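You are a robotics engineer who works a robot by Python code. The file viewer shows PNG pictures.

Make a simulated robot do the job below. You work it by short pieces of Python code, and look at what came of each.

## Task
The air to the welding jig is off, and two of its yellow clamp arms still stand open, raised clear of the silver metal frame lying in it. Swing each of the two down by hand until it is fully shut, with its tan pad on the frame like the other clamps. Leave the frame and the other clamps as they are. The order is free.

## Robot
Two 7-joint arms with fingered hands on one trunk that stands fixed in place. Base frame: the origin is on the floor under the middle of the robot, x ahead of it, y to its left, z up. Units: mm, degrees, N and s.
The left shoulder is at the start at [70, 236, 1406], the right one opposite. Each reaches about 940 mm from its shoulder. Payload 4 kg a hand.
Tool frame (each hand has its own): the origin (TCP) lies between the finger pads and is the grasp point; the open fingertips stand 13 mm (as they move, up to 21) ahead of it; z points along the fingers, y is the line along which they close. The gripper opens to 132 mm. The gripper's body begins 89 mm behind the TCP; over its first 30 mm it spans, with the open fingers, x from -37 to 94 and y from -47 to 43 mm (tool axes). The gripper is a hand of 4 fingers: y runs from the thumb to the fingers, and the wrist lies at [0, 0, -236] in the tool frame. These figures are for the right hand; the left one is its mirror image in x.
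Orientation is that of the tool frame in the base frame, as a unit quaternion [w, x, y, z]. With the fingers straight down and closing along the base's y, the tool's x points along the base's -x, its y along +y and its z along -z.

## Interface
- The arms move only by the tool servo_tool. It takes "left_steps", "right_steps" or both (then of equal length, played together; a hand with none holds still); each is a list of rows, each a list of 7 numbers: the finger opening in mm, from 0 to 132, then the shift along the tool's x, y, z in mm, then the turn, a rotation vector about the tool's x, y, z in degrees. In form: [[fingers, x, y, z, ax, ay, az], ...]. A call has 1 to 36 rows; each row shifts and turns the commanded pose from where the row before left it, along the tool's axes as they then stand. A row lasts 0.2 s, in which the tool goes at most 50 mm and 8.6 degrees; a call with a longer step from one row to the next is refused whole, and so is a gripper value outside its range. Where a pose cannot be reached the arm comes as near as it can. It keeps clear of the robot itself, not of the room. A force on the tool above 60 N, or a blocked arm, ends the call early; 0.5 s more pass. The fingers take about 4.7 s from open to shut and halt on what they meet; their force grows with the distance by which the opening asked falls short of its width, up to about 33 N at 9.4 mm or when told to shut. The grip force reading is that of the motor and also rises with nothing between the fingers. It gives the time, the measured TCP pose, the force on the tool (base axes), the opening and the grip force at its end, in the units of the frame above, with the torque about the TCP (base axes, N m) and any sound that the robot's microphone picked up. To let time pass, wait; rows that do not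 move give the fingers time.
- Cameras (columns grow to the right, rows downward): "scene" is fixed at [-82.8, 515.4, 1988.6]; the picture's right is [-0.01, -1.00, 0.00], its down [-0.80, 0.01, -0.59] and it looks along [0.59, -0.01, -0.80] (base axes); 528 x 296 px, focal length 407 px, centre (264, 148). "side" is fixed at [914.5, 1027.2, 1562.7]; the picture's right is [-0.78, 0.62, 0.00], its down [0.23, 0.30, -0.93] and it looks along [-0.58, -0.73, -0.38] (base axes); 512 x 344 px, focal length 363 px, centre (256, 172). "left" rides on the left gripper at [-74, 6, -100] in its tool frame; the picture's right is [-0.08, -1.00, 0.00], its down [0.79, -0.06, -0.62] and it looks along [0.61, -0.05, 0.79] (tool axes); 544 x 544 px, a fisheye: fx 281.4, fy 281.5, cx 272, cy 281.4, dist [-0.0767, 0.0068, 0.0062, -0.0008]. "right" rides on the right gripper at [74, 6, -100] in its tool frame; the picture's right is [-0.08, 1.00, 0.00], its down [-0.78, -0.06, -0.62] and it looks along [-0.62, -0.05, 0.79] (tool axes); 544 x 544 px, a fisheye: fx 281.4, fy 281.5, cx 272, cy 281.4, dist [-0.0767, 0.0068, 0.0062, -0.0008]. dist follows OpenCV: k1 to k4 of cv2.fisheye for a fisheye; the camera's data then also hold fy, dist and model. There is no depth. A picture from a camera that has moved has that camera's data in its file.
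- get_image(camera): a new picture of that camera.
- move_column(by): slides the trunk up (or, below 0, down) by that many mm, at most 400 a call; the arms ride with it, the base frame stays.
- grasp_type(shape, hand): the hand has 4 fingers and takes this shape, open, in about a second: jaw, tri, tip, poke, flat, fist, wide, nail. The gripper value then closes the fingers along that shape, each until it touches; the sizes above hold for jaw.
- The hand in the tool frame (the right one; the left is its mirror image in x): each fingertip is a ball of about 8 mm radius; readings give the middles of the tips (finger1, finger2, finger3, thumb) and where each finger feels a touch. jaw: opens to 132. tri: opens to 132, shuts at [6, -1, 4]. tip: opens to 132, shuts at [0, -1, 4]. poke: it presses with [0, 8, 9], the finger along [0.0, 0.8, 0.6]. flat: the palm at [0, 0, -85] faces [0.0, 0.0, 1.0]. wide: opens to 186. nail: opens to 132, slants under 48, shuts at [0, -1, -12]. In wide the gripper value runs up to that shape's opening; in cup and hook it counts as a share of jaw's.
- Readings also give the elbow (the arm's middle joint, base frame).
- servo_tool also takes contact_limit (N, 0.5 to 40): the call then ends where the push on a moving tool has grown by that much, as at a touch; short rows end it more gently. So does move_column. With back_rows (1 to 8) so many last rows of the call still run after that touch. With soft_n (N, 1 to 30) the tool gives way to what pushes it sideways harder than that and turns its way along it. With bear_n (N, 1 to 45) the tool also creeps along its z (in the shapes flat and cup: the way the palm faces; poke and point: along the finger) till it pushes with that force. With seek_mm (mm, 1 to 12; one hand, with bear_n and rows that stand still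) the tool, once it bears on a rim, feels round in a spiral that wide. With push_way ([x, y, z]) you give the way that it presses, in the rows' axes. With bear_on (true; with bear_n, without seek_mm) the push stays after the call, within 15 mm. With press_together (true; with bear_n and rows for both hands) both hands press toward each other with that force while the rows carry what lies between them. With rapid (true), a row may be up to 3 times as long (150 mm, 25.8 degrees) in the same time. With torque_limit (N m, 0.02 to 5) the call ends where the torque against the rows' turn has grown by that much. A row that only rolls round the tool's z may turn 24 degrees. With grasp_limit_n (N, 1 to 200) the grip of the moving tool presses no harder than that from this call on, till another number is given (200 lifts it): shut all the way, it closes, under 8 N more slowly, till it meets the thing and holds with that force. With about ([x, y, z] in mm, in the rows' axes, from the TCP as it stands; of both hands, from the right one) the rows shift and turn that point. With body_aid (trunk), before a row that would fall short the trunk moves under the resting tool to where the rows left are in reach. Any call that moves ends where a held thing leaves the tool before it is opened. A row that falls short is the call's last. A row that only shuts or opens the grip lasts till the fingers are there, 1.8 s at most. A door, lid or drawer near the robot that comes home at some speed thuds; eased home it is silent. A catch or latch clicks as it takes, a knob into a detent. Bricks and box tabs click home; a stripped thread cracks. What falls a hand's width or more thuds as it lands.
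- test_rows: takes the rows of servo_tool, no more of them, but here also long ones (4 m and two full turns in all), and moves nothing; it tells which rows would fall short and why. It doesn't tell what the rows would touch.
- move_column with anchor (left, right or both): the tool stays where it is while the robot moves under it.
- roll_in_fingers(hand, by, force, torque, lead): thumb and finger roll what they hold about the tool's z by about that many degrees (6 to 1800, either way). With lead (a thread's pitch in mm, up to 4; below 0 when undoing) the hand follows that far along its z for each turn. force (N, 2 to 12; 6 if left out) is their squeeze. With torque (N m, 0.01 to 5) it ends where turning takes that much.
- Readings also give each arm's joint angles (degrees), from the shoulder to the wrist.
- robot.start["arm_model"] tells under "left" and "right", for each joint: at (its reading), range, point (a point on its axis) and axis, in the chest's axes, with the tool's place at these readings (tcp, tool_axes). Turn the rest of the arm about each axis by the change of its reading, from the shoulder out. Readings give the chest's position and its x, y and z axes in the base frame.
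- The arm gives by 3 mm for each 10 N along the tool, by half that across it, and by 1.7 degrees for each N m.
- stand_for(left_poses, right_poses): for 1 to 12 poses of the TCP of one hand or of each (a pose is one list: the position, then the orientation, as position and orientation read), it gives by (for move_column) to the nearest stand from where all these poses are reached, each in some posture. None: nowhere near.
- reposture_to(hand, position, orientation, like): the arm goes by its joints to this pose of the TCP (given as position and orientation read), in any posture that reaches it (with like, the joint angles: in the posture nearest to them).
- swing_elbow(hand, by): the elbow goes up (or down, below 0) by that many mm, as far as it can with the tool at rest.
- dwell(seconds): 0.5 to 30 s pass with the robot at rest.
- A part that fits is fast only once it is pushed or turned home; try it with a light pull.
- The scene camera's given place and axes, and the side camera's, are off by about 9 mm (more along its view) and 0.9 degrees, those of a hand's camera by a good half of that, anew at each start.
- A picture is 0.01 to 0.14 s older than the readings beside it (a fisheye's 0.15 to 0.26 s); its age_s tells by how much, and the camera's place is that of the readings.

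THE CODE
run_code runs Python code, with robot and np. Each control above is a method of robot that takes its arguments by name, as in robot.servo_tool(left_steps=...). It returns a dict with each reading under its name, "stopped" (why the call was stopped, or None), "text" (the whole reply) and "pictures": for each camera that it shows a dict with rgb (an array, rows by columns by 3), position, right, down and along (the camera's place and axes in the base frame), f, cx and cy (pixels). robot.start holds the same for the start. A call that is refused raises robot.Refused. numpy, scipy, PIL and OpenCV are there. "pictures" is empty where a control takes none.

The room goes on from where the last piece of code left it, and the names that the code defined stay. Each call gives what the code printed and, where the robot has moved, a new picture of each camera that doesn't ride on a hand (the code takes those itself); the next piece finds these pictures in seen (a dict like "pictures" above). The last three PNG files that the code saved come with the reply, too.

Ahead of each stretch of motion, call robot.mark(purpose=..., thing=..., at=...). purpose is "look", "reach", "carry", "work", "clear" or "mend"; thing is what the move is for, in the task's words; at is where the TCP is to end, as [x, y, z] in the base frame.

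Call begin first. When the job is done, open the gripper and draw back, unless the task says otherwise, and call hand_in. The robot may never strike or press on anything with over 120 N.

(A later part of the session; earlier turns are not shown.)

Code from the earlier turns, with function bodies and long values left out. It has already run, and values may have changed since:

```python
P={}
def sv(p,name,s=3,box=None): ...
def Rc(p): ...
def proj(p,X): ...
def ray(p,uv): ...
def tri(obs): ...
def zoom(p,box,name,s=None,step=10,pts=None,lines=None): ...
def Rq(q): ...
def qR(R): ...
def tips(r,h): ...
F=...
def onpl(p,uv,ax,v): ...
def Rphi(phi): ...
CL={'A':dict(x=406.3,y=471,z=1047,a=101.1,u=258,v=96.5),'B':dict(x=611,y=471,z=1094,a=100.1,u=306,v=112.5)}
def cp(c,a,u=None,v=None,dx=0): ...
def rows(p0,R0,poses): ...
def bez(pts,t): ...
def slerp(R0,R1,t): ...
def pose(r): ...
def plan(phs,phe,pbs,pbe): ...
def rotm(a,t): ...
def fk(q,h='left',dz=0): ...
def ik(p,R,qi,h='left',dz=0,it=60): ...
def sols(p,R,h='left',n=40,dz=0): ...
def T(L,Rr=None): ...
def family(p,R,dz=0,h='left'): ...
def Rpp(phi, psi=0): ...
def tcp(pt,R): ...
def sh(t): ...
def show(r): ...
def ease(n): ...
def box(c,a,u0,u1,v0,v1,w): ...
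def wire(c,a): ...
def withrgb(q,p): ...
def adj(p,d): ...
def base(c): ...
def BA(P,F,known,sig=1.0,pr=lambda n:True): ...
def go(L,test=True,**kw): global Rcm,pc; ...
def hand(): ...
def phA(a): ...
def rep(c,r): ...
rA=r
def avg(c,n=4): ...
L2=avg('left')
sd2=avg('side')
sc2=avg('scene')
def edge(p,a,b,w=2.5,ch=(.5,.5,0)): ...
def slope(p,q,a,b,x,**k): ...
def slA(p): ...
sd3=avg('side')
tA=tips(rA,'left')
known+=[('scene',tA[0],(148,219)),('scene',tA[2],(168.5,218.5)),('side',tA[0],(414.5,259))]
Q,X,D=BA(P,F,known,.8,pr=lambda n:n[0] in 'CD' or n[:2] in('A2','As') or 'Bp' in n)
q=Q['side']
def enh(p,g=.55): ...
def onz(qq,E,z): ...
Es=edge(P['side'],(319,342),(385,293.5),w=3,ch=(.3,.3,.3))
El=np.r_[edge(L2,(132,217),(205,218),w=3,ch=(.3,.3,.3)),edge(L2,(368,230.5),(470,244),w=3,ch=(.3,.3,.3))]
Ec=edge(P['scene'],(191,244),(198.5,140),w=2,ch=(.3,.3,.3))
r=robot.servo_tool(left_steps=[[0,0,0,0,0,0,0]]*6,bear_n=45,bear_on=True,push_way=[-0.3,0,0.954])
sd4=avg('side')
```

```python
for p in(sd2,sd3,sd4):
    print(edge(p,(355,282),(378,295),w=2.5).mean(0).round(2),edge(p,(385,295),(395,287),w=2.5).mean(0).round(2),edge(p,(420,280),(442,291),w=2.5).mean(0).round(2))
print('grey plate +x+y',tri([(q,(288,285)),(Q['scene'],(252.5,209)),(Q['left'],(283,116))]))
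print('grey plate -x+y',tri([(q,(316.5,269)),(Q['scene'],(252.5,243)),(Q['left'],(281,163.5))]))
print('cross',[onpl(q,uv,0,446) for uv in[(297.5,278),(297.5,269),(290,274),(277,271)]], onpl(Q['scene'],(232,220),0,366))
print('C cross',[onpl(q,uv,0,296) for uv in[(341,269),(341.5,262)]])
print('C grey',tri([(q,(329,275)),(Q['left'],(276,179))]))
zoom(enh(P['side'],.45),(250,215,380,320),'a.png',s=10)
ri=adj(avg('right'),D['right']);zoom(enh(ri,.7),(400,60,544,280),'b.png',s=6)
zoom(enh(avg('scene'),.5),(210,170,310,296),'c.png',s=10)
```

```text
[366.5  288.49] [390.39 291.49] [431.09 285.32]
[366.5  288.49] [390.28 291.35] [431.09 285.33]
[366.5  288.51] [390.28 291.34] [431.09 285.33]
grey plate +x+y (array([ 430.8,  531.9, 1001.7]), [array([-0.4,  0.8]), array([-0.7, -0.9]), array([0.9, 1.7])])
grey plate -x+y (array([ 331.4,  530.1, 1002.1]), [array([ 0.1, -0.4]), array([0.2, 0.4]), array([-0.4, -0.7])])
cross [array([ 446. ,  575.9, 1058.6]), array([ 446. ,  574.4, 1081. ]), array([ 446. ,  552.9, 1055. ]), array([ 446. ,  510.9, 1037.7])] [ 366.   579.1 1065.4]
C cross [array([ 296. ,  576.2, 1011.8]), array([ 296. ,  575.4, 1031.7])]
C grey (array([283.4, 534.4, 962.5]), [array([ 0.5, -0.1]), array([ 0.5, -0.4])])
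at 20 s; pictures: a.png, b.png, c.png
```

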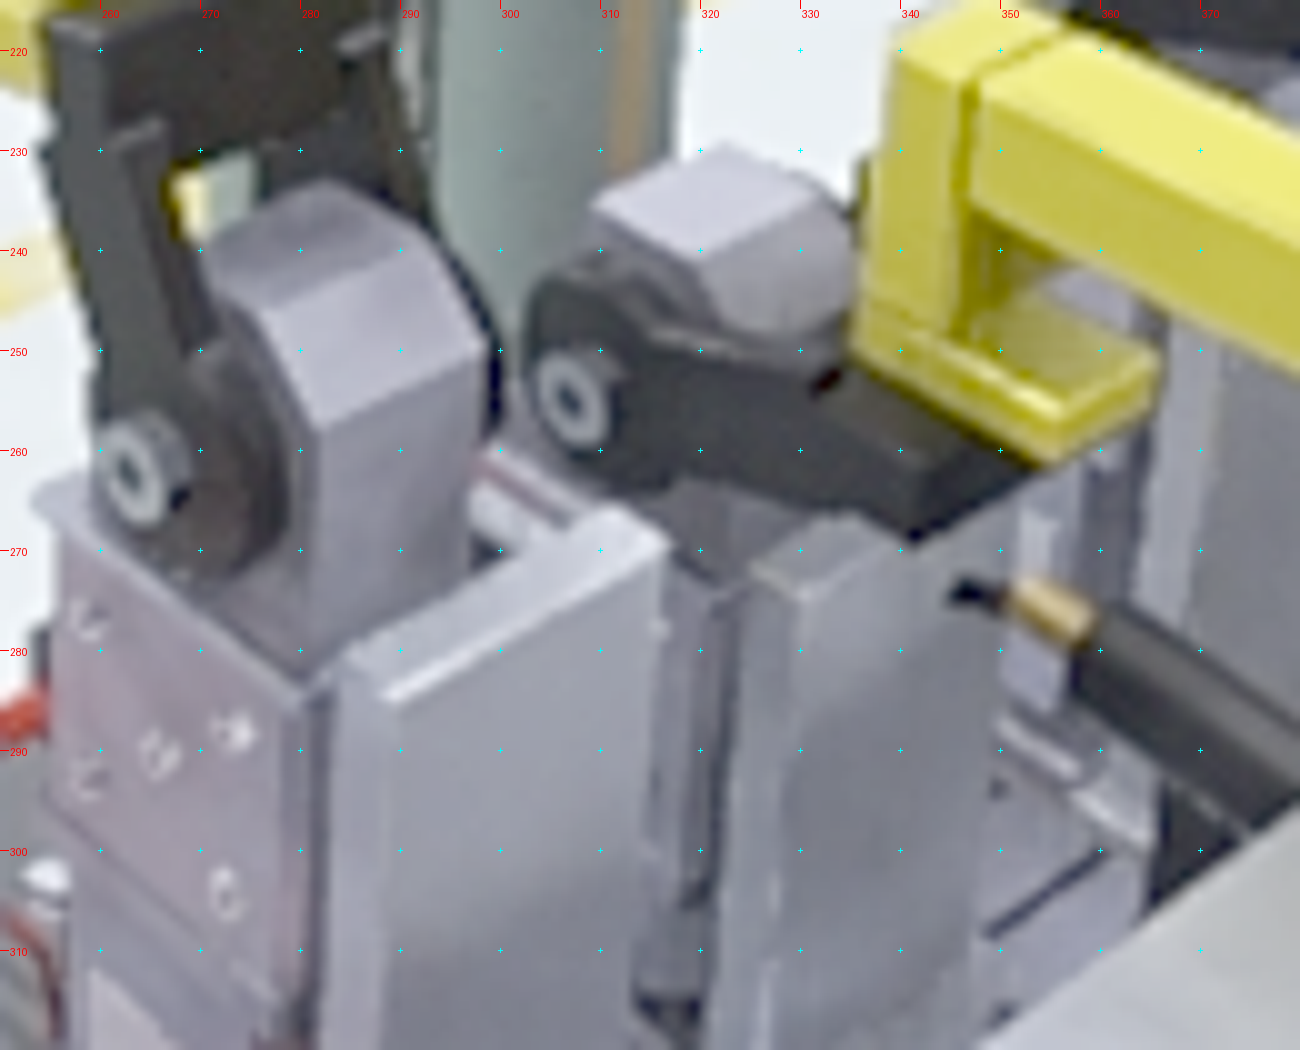

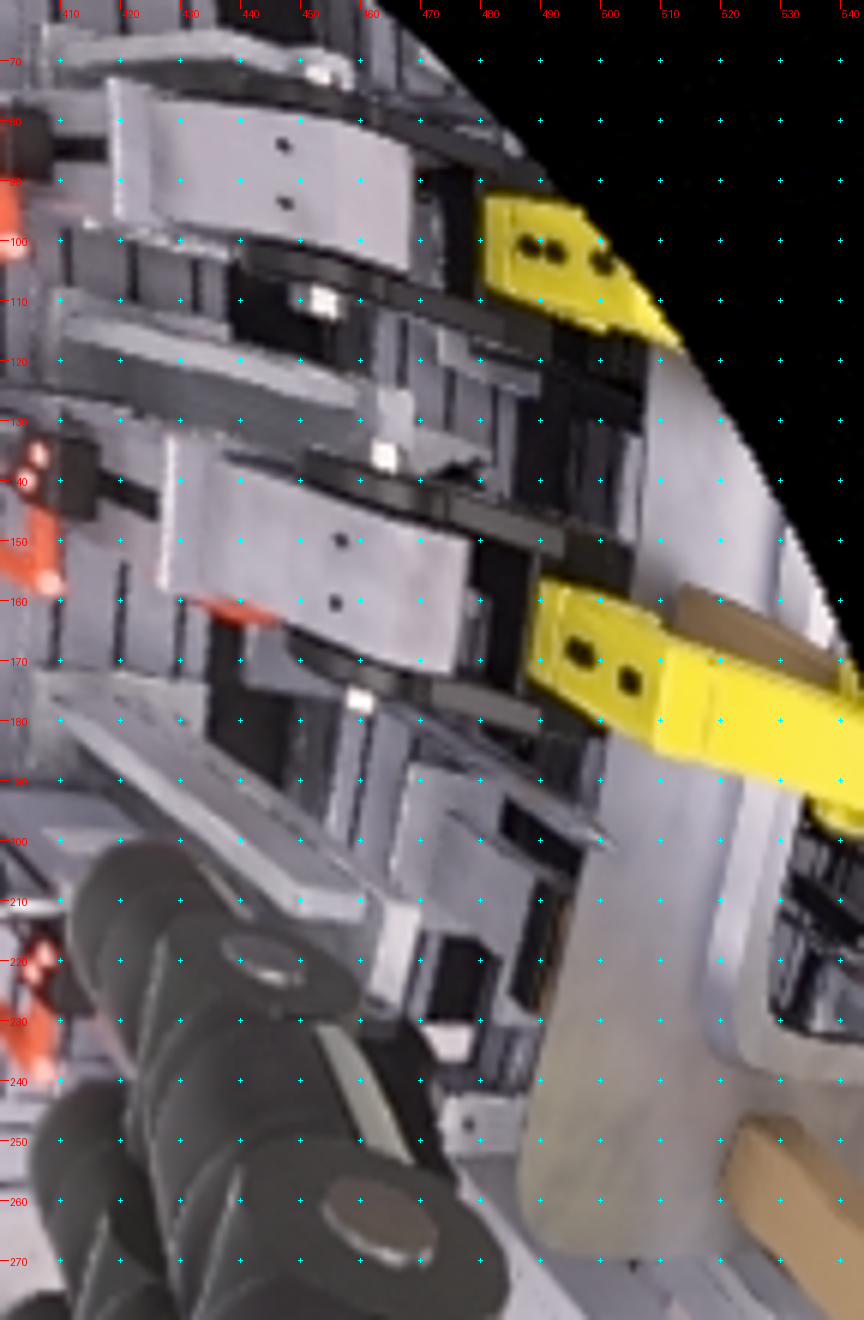

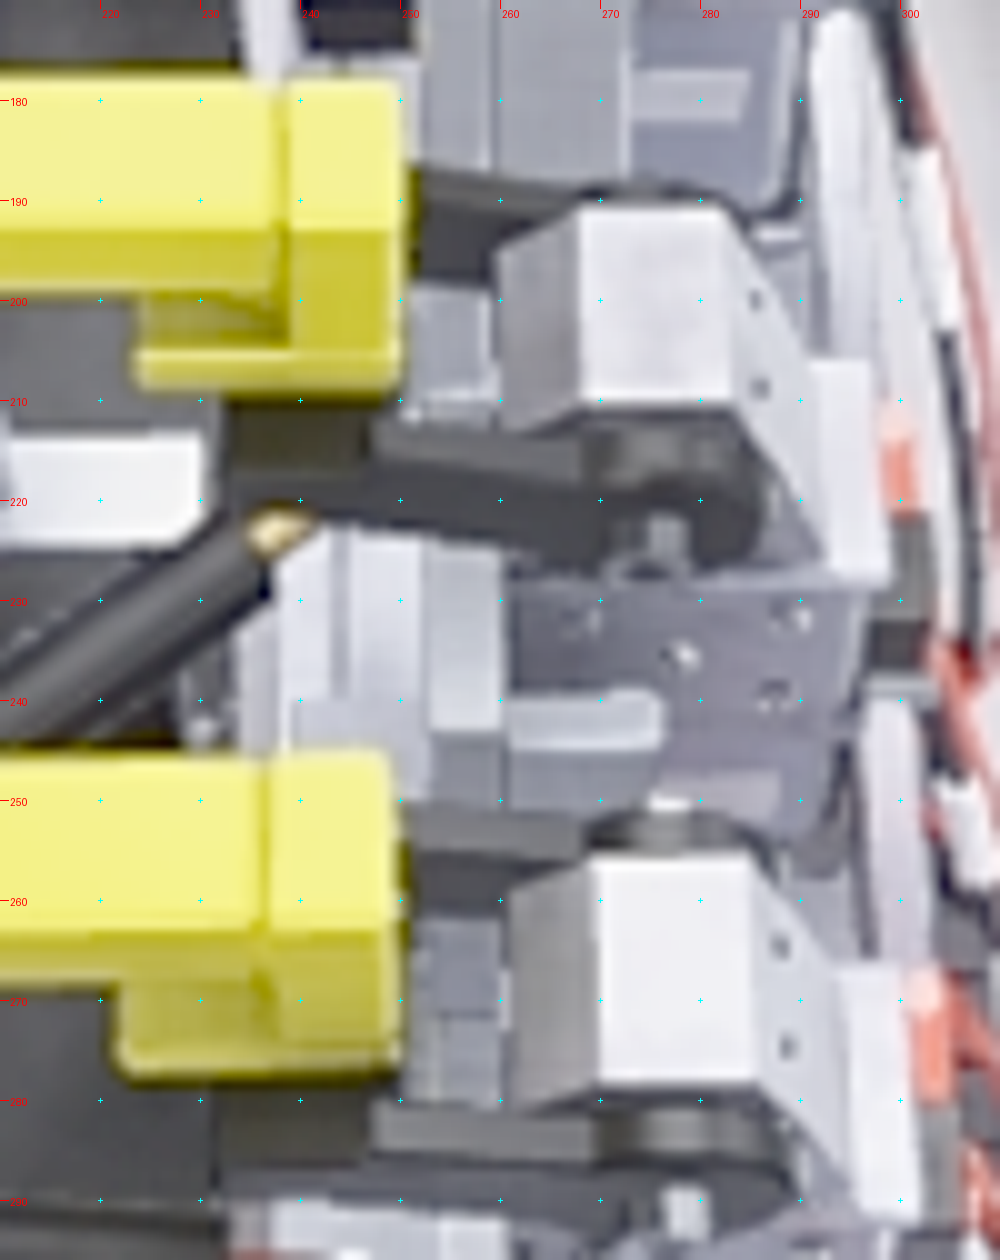

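```python
g=(.3,.3,.3)
def lineheight(obs,zs=np.arange(985,1040,.5),x=400):
    best=None
    for z in zs:
        ys=[np.polyval(np.polyfit(*onz(qq,E,z)[:,:2].T,1),x) for qq,E in obs]
        if best is None or np.std(ys)<best[0]: best=(np.std(ys),z,np.round(ys,1))
    return best
sc=P['scene']
print('inner edge',lineheight([(Q['scene'],edge(sc,(124.5,240),(135.5,180),w=2.5,ch=g)),(Q['left2'],np.r_[edge(L2,(210,59.5),(270,58),w=3,ch=g),edge(L2,(275,58.5),(340,66.5),w=3,ch=g)])]))
print('rim top',lineheight([(Q['scene'],edge(sc,(135.5,240),(145.3,180),w=2.5,ch=g)),(Q['left2'],np.r_[edge(L2,(210,85.5),(270,85),w=3,ch=g),edge(L2,(275,85.5),(340,94),w=3,ch=g)])]))
print('rim foot',lineheight([(Q['scene'],edge(sc,(141.3,240),(150.5,180),w=2.5,ch=g)),(Q['left2'],np.r_[edge(L2,(210,95.5),(270,95),w=3,ch=g),edge(L2,(275,95.5),(340,104),w=3,ch=g)])]))
print('outer',lineheight([(Q['scene'],Ec),(Q['left2'],El),(Q['side'],Es)]))
print('A pad foot',onpl(q,(350,330.5),0,435.5),'D pad',onpl(q,(468.5,283.5),0,X['Ds1'][0]+27),tri([(q,(468.5,283.5)),(Q['left'],(168,252.5))]))
zoom(sc,(0,40,170,160),'a.png',s=8)
```

```text
inner edge (np.float64(0.0022877363128372963), np.float64(1028.0), array([843.9, 843.9]))
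rim top (np.float64(0.017692583672726414), np.float64(1021.0), array([819.8, 819.8]))
rim foot (np.float64(0.009761340456407197), np.float64(1003.5), array([810.1, 810.1]))
outer (np.float64(0.048519062516548896), np.float64(1002.0), array([684.7, 684.6, 684.7]))
A pad foot [ 435.5  711.6 1013.9] D pad [  96.6  788.5 1003.6] (array([  98.7,  790. , 1006.3]), [array([ 0.5, -0.2]), array([ 0.3, -0.4])])
at 20 s; pictures: a.png
```

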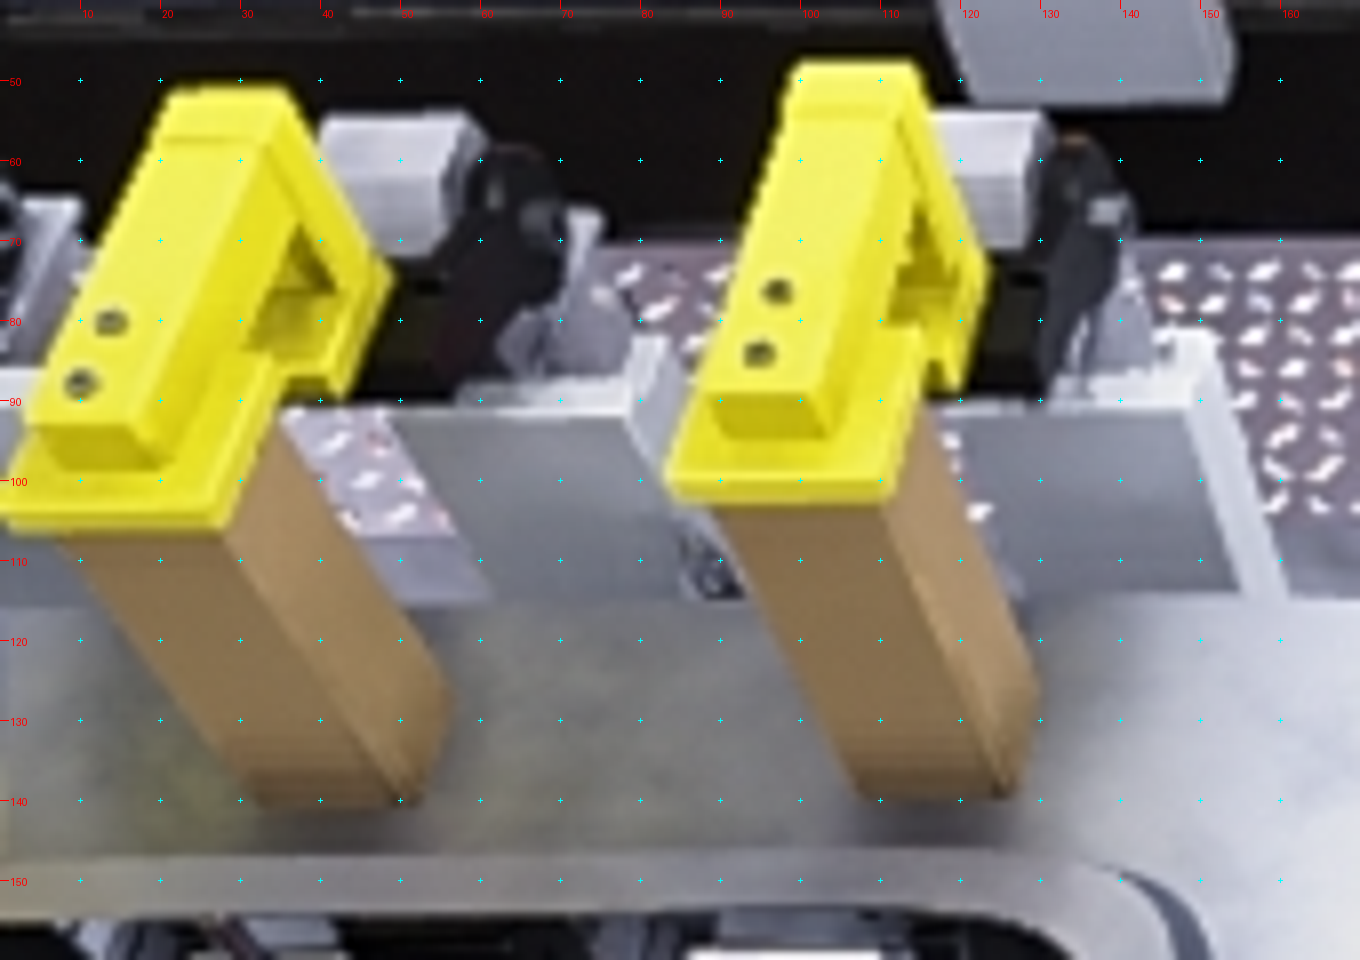

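```python
robot.mark(purpose='clear',thing='near yellow clamp arm',at=[407.,734.,1158.])
r=robot.servo_tool(left_steps=[[0,0,0,0,0,0,0]]*2+[[44,0,0,0,0,0,0]],bear_n=3);show(r)
pc,Rcm=pose(r)
sd5=avg('side');print(slA(sd5),edge(sd5,(355,282),(378,295),w=2.5).mean(0).round(2))
xb=(X['Bpad t+'][0]+X['Bpad t-'][0])/2;print(xb,X['Bb++'],X['Bb-+'])
print('hubs',onpl(q,(263.5,262),0,405.8+49),onpl(q,(307,254.3),0,255.6+49),onpl(q,(353.5,212),0,69+49),onpl(q,(182,282),1,474),onpl(q,(263.5,262),1,474))
CL['B'].update(x=613.5,y=474,z=1093,a=100.3)
def wire(c,a):
    if c=='A': return box(c,a,65,277,83.5,111,18)+box(c,a,224,294,71.5,83.5,35)+box(c,a,232,288,-44,71.5,30)
    return box(c,a,65,328,97,124.5,18)+box(c,a,274,344,85,97,35)+box(c,a,282,338,-89,85,30)
zoom(withrgb(Q['scene'],sc2),(245,5,375,135),'b.png',s=9,lines=wire('B',100.3))
```

```text
clock: 21.9
left_position: [406.2, 736.3, 1158.0]
left_orientation: [0.001, 0.707, -0.707, -0.001]
left_ft_force: [0.1, -2.1, 3.4]
left_mean force: [-1.18, -2.82, 14.6]
left_moment: [-0.03, -0.01, 0.05]
left_gripper_width: 42.8
left_gripper_force: 0.1
left_shape: tip
left_fingertips: [[-22.9, 79.2, 3.1], [-0.3, 27.2, 4.1], [23.0, 79.2, 2.4], [-0.1, -28.2, 2.2]]
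left_touch: [-, [-4.5, 25.2, 11.4], -, [-3.5, -28.4, 10.1]]
left_joint angles: [129.4, 35.3, 120.6, 69.7, 44.6, 46.9, -26.0]
left_elbow: [288.2, 460.2, 1566.6]
left joints allow a turn about the tool's z of: [170.0, -240.0]
trunk travel left (down, up): [-885.0, 55.0]
chest position: [2.9, 1.7, 1404.4]
((1.66, 1132.0, 0.65), (2.26, 1165.6, 0.83), (2.28, 1162.3, 0.19)) [366.48 288.53]
614.0747919980861 [ 635.11722103  419.66835364 1211.53480959] [ 593.48851994  418.56604684 1210.64745465]
hubs [ 454.8  473.  1044.7] [ 304.6  471.7 1000.6] [ 118.   470.2 1063.2] [ 663.4  474.  1092.4] [ 455.6  474.  1045.7]
at 22 s; pictures: scene, side, b.png
```

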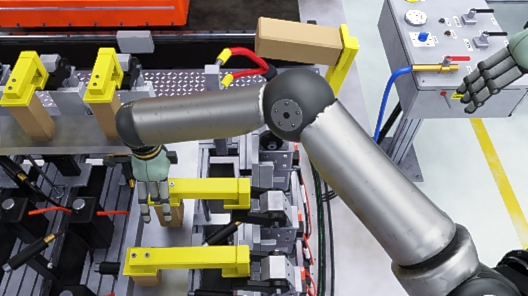

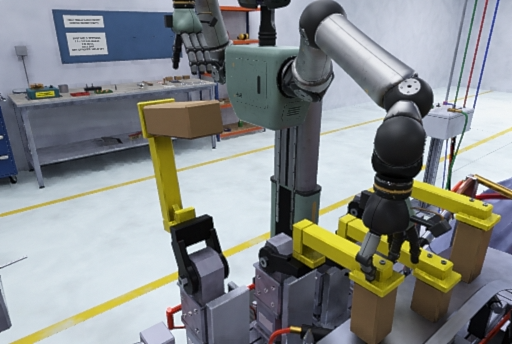

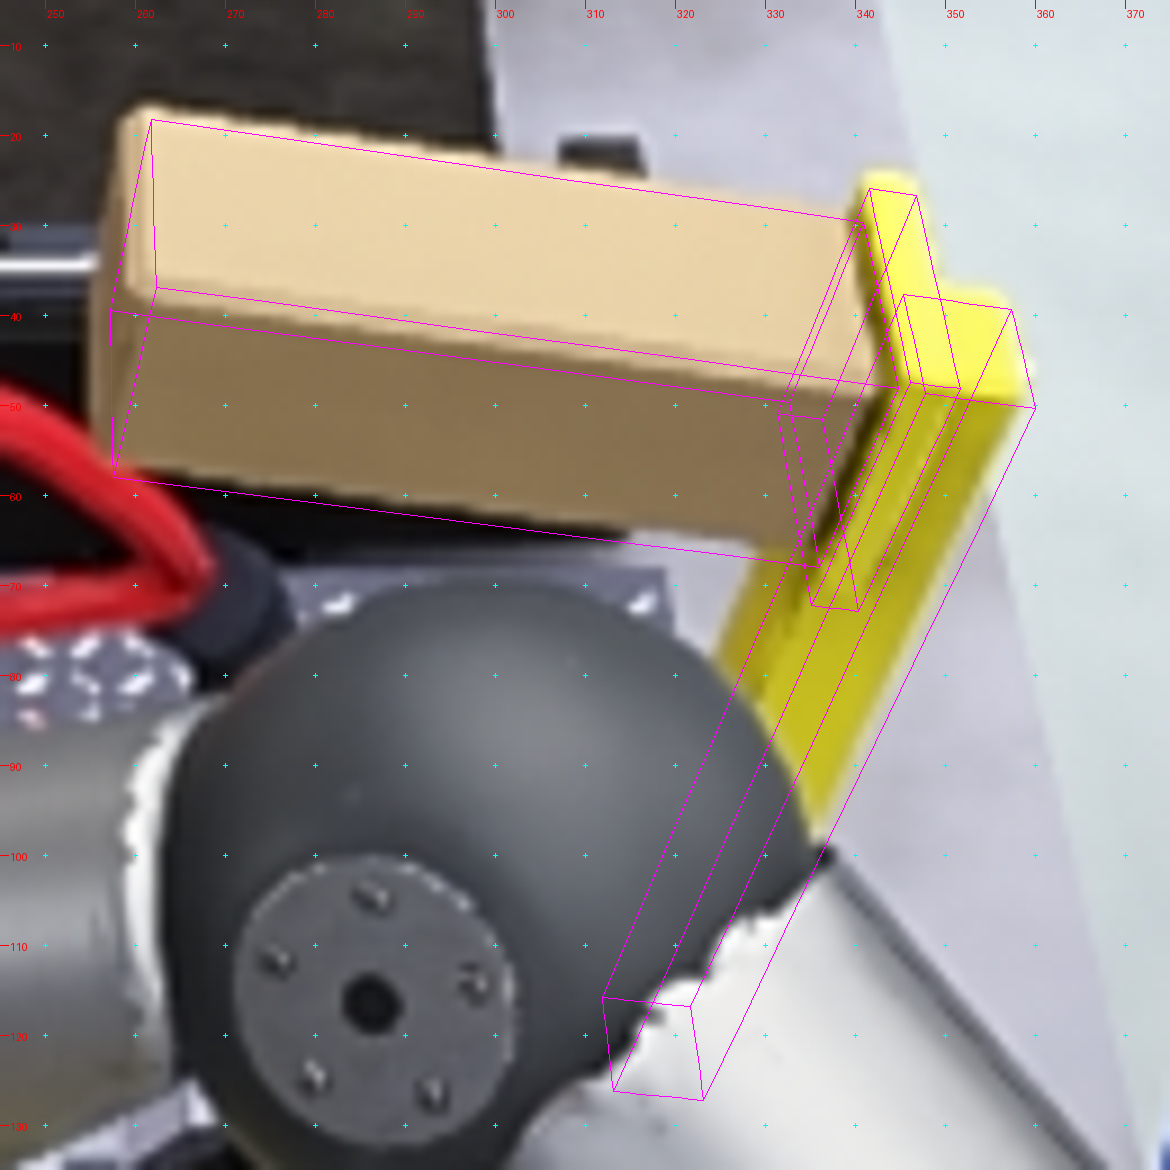

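```python
print(tri([(Q['scene'],(340.5,23.8)),(q,(139.5,103))]),tri([(Q['scene'],(344.7,47.5)),(q,(174.5,99.3))]))
CL['B'].update(x=614.5,y=474,z=1093,a=100.3,u=311,v=108.5)
def wire(c,a):
    if c=='A': return box(c,a,65,277,83.5,111,18)+box(c,a,224,294,71.5,83.5,35)+box(c,a,232,288,-44,71.5,30)
    return box(c,a,65,329,95,122,18)+box(c,a,275,345,83,95,35)+box(c,a,283,339,-93,83,30)
RB=Rphi(3);gB=tcp(cp('B',100.3),RB);RP=Rpp(1,7);preB=gB+[-6,-2,62];print(gB,preB)
ctrl=[pc,pc+[0,0,130],[410,560,1400],[410,300,1470],[500,315,1470],preB]
def along(ctrl,s):
    tt=np.linspace(0,1,400);pts=np.array([bez(ctrl,t) for t in tt]);d=np.r_[0,np.cumsum(np.linalg.norm(np.diff(pts,axis=0),axis=1))]
    return np.array([np.interp(np.array(s)*d[-1],d,pts[:,i]) for i in range(3)]).T,d[-1]
s=ease(20);pts,ln=along(ctrl,s);print(ln);print(pts.round())
L=[(44+min(1,t*3)*16,p,slerp(Rcm,RP,min(1,t*1.3))) for t,p in zip(s,pts)]
print(sh([robot.test_rows(left_steps=rows(pc,Rcm,L+[(50,gB,RB)]+[(30,tcp(cp('B',a),Rphi(f)),Rphi(f)) for a,f in[(90,9),(80,16),(70,21),(60,25),(50,28),(40,31),(20,35),(0,37),(-4,37)]]))['text']]))
```

```text
(array([ 652.1,  331.2, 1419.2]), [array([ 0., -0.]), array([0., 0.])]) (array([ 578.3,  331.8, 1417.3]), [array([ 0.2, -0.3]), array([0.3, 0.3])])
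[ 613.5         311.40547268 1384.08203936] [ 607.5         309.40547268 1446.08203936]
662.8271438509787
[[ 406.  734. 1179.]
 [ 406.  728. 1203.]
 [ 407.  716. 1228.]
 [ 407.  698. 1253.]
 [ 408.  676. 1278.]
 [ 409.  649. 1302.]
 [ 411.  619. 1325.]
 [ 413.  587. 1346.]
 [ 416.  552. 1366.]
 [ 420.  516. 1385.]
 [ 427.  480. 1403.]
 [ 435.  444. 1418.]
 [ 446.  409. 1432.]
 [ 461.  377. 1444.]
 [ 481.  349. 1452.]
 [ 506.  328. 1457.]
 [ 535.  317. 1457.]
 [ 562.  312. 1454.]
 [ 586.  310. 1450.]
 [ 608.  309. 1446.]]
['every row is in reach\nleft fingertips at the last pose, as now bent (base frame): [[535.0, 808.0, 1194.0], [587.0, 791.0, 1180.0], [535.0, 772.0, 1166.0], [642.0, 789.0, 1182.0]]']
at 22 s; pictures: scene, side
```

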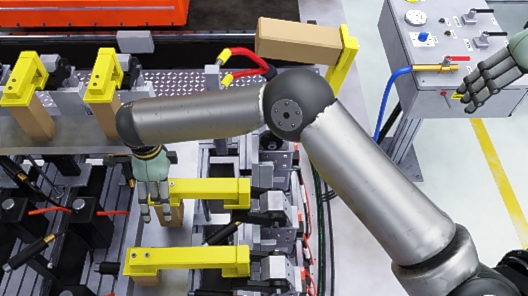

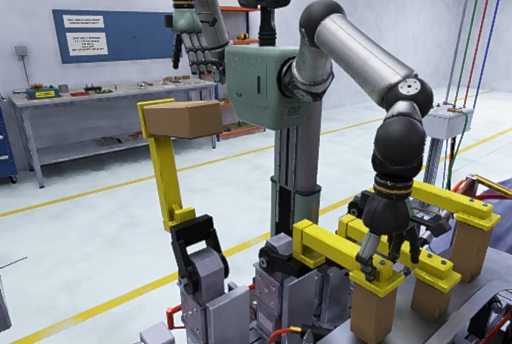

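```python
robot.mark(purpose='reach',thing='far open yellow clamp arm',at=[float(x) for x in gB])
r=go(L)
if r:
    t3=tips(r,'left');print(t3.round(1))
    L4=avg('left');im=adj(L4,D['left']);zoom(im,(0,0,544,400),'a.png',s=3,step=20,lines=wire('B',100.3),pts=t3)
    sd6=avg('side');print(slA(sd6));zoom(sd6,(250,160,512,344),'b.png',s=5)
```

```text
clock: 26.4
left_position: [605.0, 306.9, 1444.9]
left_orientation: [-0.051, 0.707, -0.705, 0.04]
left_ft_force: [0.1, 0.4, 0.2]
left_moment: [0.01, 0.01, 0.01]
left_gripper_width: 59.7
left_gripper_force: 0.1
left_shape: tip
left_fingertips: [[-22.5, 103.0, -11.9], [-0.2, 37.7, 4.9], [23.3, 103.1, -12.4], [0.3, -39.8, 3.1]]
left_joint angles: [150.5, -6.8, 144.8, 71.6, 67.1, 63.6, 38.8]
left_elbow: [265.6, 213.2, 1694.7]
left joints allow a turn about the tool's z of: [220.0, -130.0]
trunk travel left (down, up): [-884.0, 56.0]
chest position: [3.9, 1.3, 1404.0]
[[ 501.2  329.  1443.8]
 [ 568.2  307.1 1435.2]
 [ 501.3  283.2 1443.6]
 [ 644.9  306.7 1446.9]]
((1.74, 1131.6, 1.55), (1.85, 1166.1, 0.77), (2.27, 1162.4, 0.18))
at 26 s; pictures: scene, side, a.png, b.png
```

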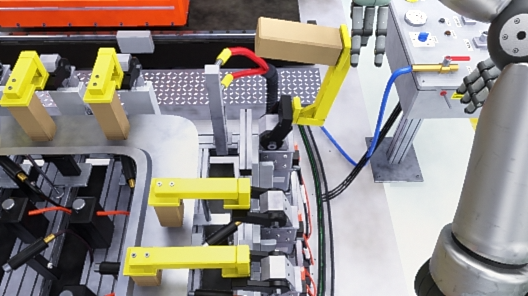

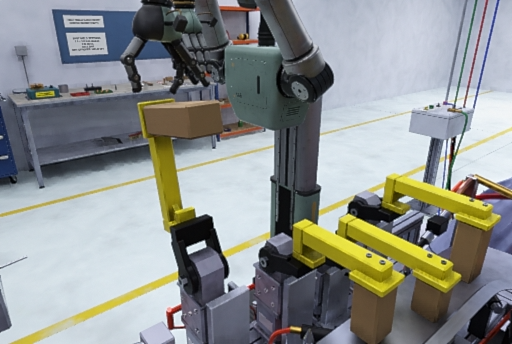

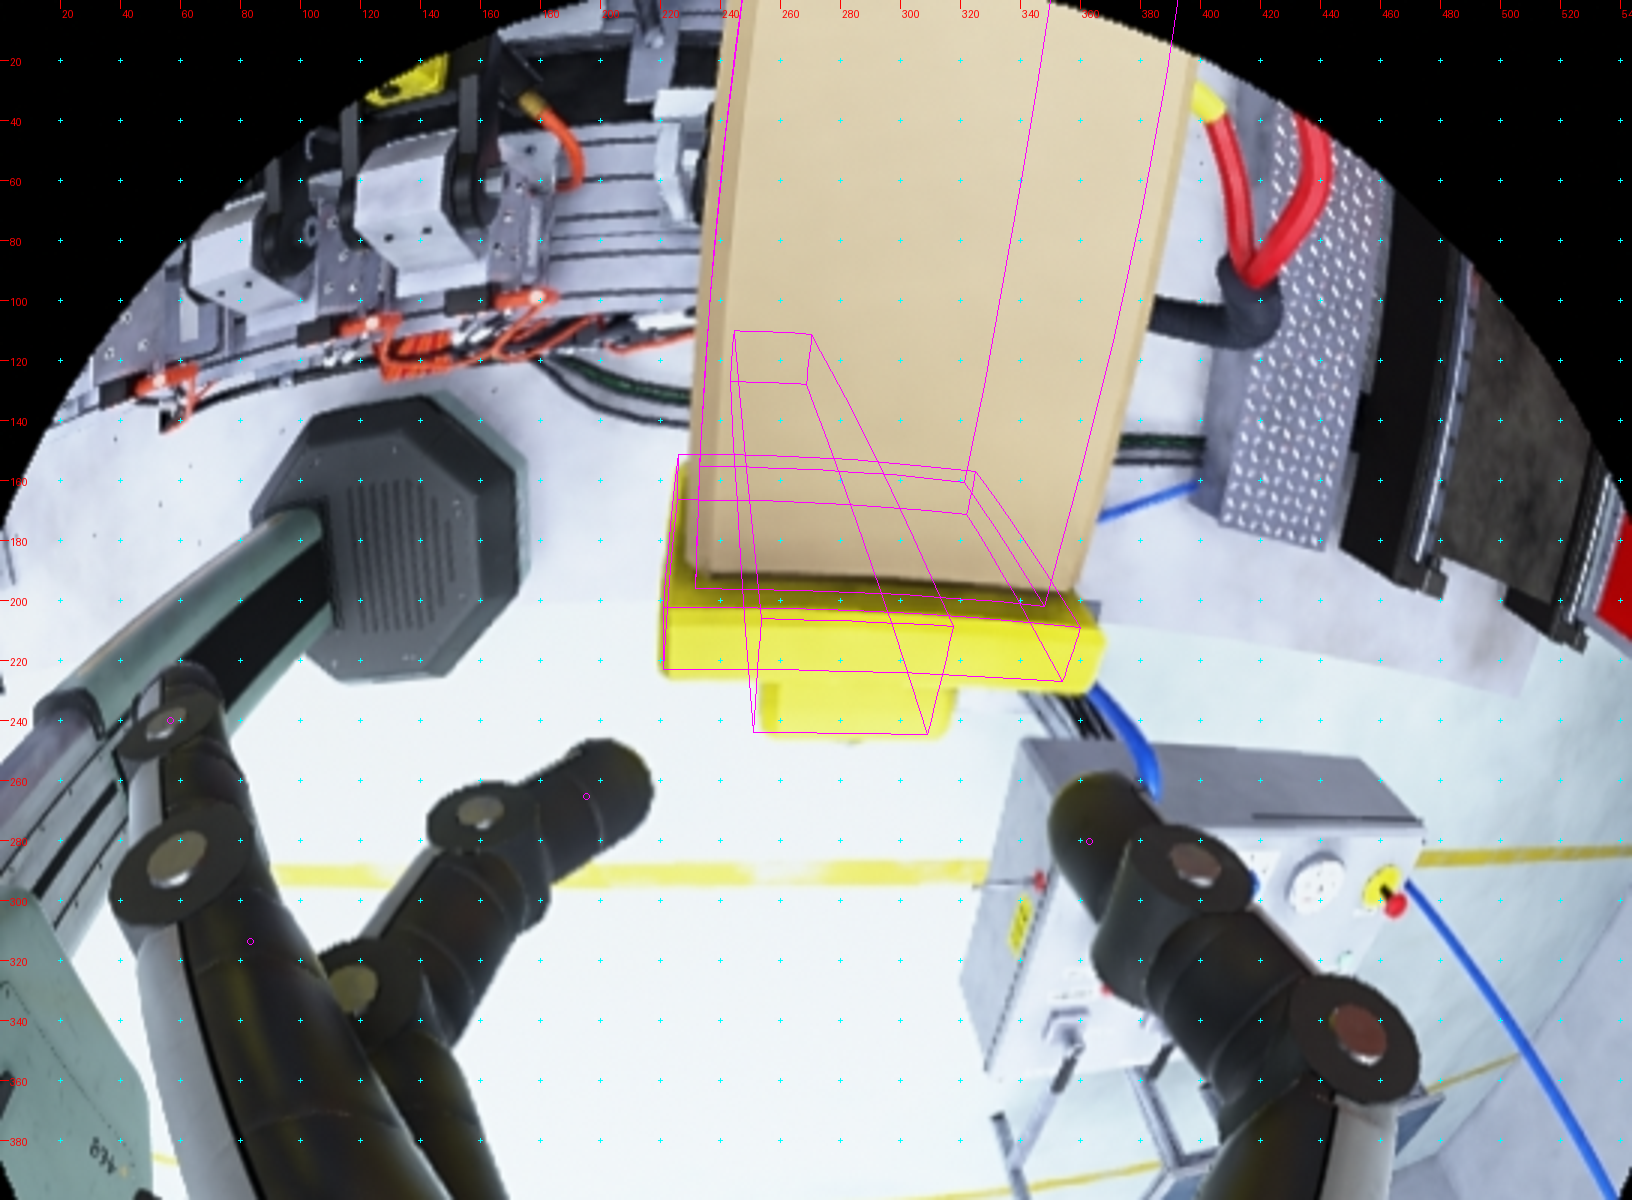

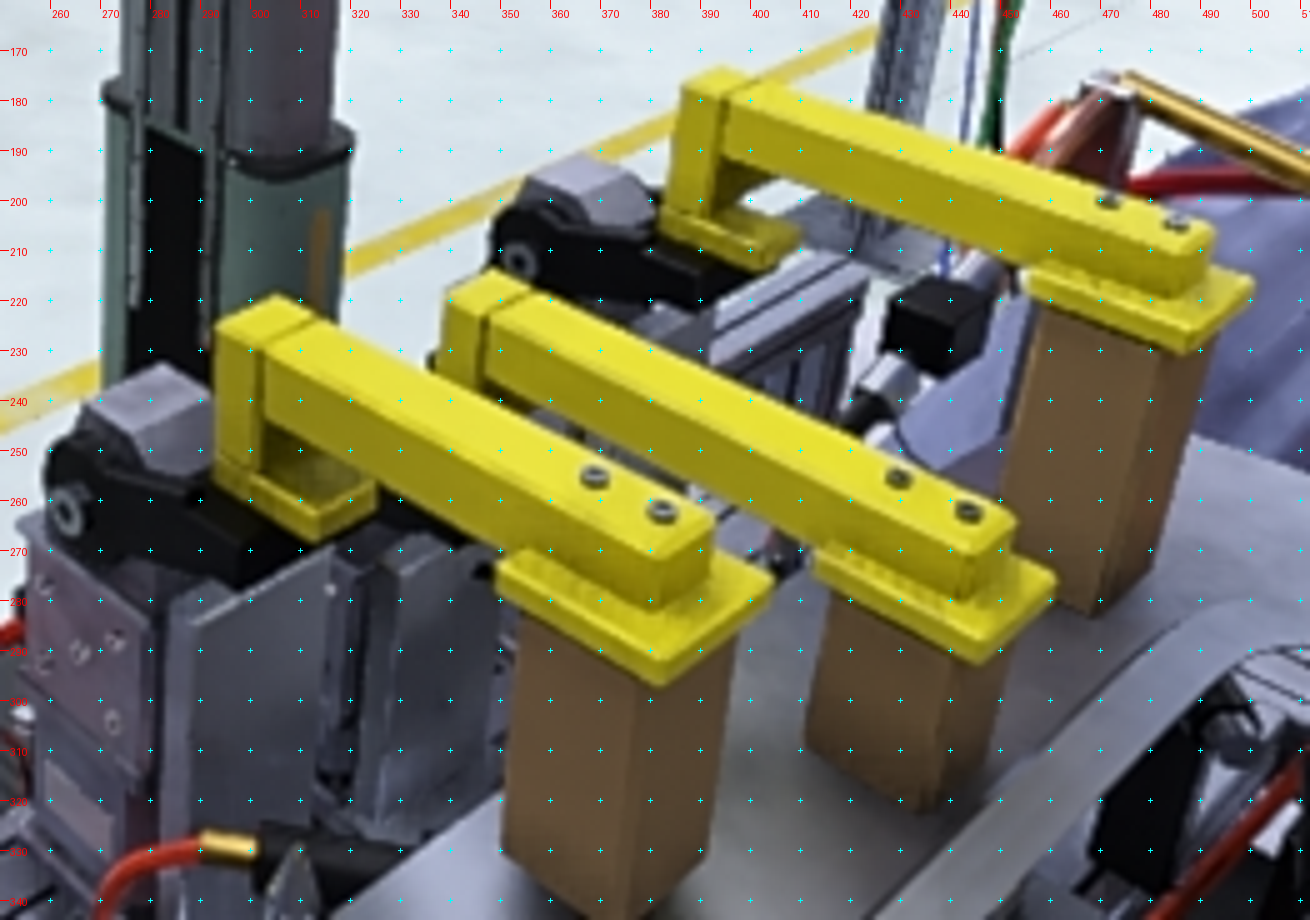

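```python
CL['B'].update(x=615.5,v=108)
gB=tcp(cp('B',100.3),RB)
L=[(60 if t<.5 else 60-(t-.5)*22,bez([pc,(pc+gB)/2+[3,-4,5],gB],t),slerp(Rcm,RB,t)) for t in ease(6)]
r=go(L+[(0,gB,RB)])
if r:
    rep('B',r)
    sc=adj(avg('scene'),D['scene']);zoom(sc,(300,5,400,105),'b.png',s=9,pts=tips(r,'left'))
    im=hand();zoom(im,(120,100,440,380),'a.png',s=3,step=20,lines=wire('B',100.3),pts=tips(r,'left'))
```

```text
clock: 29.7
left_position: [614.1, 311.3, 1381.9]
left_orientation: [0.022, -0.706, 0.708, 0.018]
left_ft_force: [3.9, -2.1, -0.3]
left_moment: [0.03, 0.06, -0.08]
left_gripper_width: 32.6
left_gripper_force: 33.1
left_shape: tip
left_fingertips: [[-22.8, 90.0, -2.3], [0.5, 22.2, 5.5], [23.0, 90.0, -1.9], [-0.1, -27.6, 3.3]]
left_touch: [-, [-0.3, 16.8, 5.4], -, [-0.8, -20.8, 3.0]]
left_joint angles: [143.0, -7.0, 145.0, 69.8, 65.7, 65.3, 38.2]
left_elbow: [299.6, 209.1, 1666.0]
left joints allow a turn about the tool's z of: [220.0, -130.0]
trunk travel left (down, up): [-884.0, 56.0]
chest position: [5.8, 1.0, 1405.8]
pinch [ 616.8  311.3 1377.5] r 327.7 of 329.2 angle 100.6 F radial 0.8 F against 2.0
at 30 s; pictures: scene, side, b.png, a.png
```

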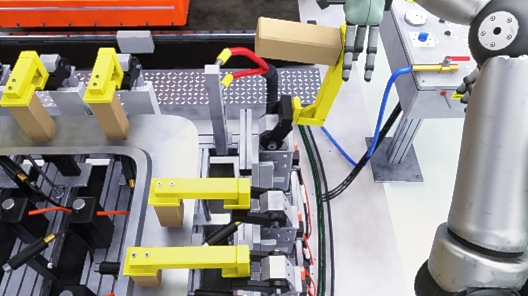

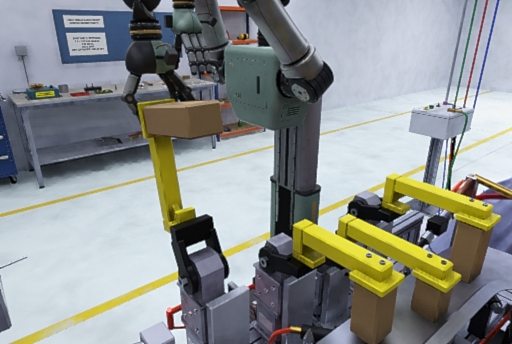

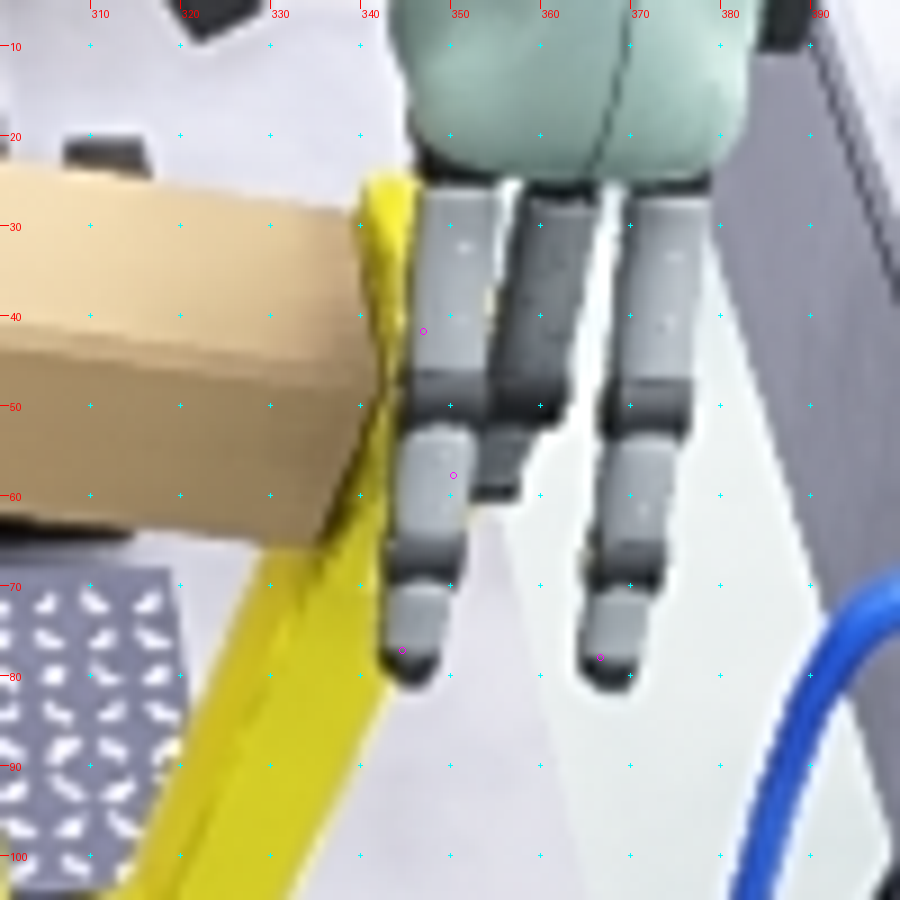

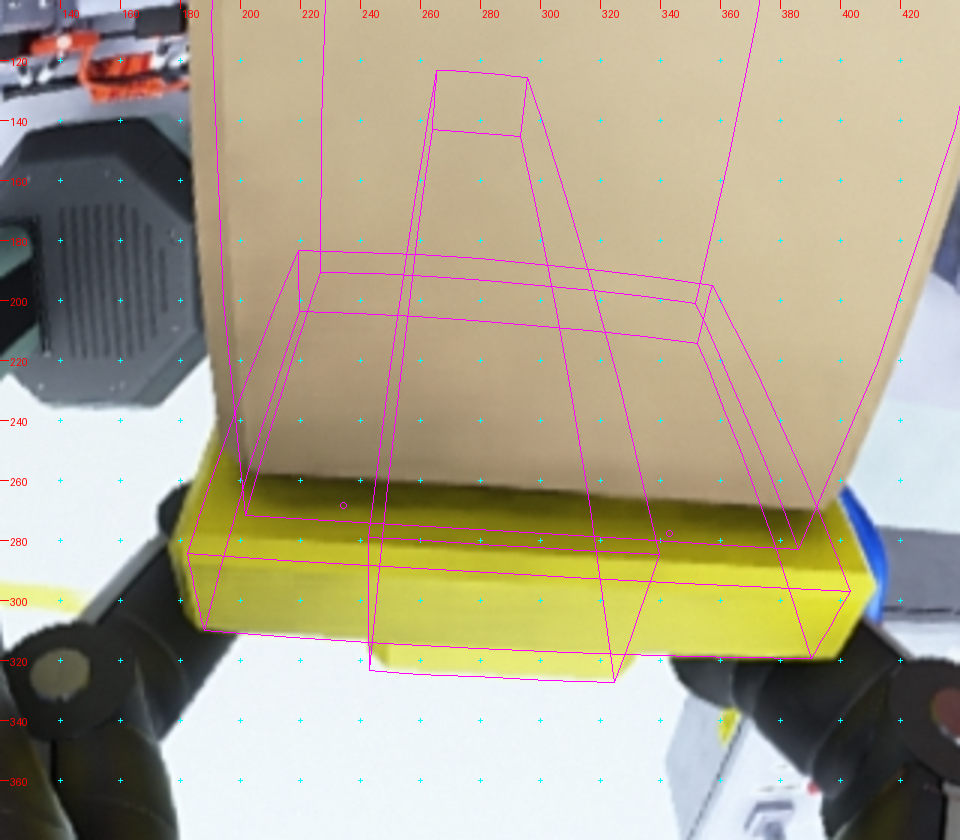

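```python
CL['B'].update(x=616.3,u=310,v=108)
def phB(a): return np.interp(a,[0,20,40,50,60,70,80,90,100.3],[37,35,31,28,25,21,16,9.5,3])
def pB(a): R=Rphi(phB(a));return (0,tcp(cp('B',a),R),R)
robot.mark(purpose='work',thing='far open yellow clamp arm',at=[float(x) for x in pB(0)[1]])
angs=[99.2,97,94]+list(np.arange(90.5,15,-3.75))+[12.5,10,8,6.5]
r=go([pB(a) for a in angs])
if r:
    rep('B',r)
    sd=adj(avg('side'),D['side']);zoom(sd,(160,124,420,344),'a.png',s=5,step=20,lines=wire('B',8),pts=tips(r,'left'))
    L5=avg('left');im=adj(L5,D['left']);zoom(im,(0,0,544,544),'b.png',s=2,step=50,lines=wire('B',8))
```

```text
clock: 35.8
left_position: [616.4, 767.8, 1238.6]
left_orientation: [-0.219, 0.675, -0.671, -0.216]
left_ft_force: [-0.6, 1.5, 2.4]
left_moment: [-0.15, -0.05, 0.05]
left_gripper_width: 32.9
left_gripper_force: 32.5
left_shape: tip
left_fingertips: [[-22.6, 79.0, 4.8], [0.3, 23.0, 5.2], [23.3, 79.2, 3.9], [-0.1, -26.7, 3.0]]
left_touch: [-, [-0.4, 18.4, 4.4], -, [0.6, -20.4, 3.7]]
left_joint angles: [106.3, 20.0, 109.6, 38.9, 44.5, 42.0, 7.8]
left_elbow: [373.8, 380.0, 1483.1]
left joints allow a turn about the tool's z of: [200.0, -210.0]
trunk travel left (down, up): [-884.0, 56.0]
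chest position: [3.1, 2.4, 1405.4]
pinch [ 618.3  770.1 1235.2] r 328.5 of 328.3 angle 6.4 F radial 2.4 F against 1.5
at 36 s; pictures: scene, side, a.png, b.png
```

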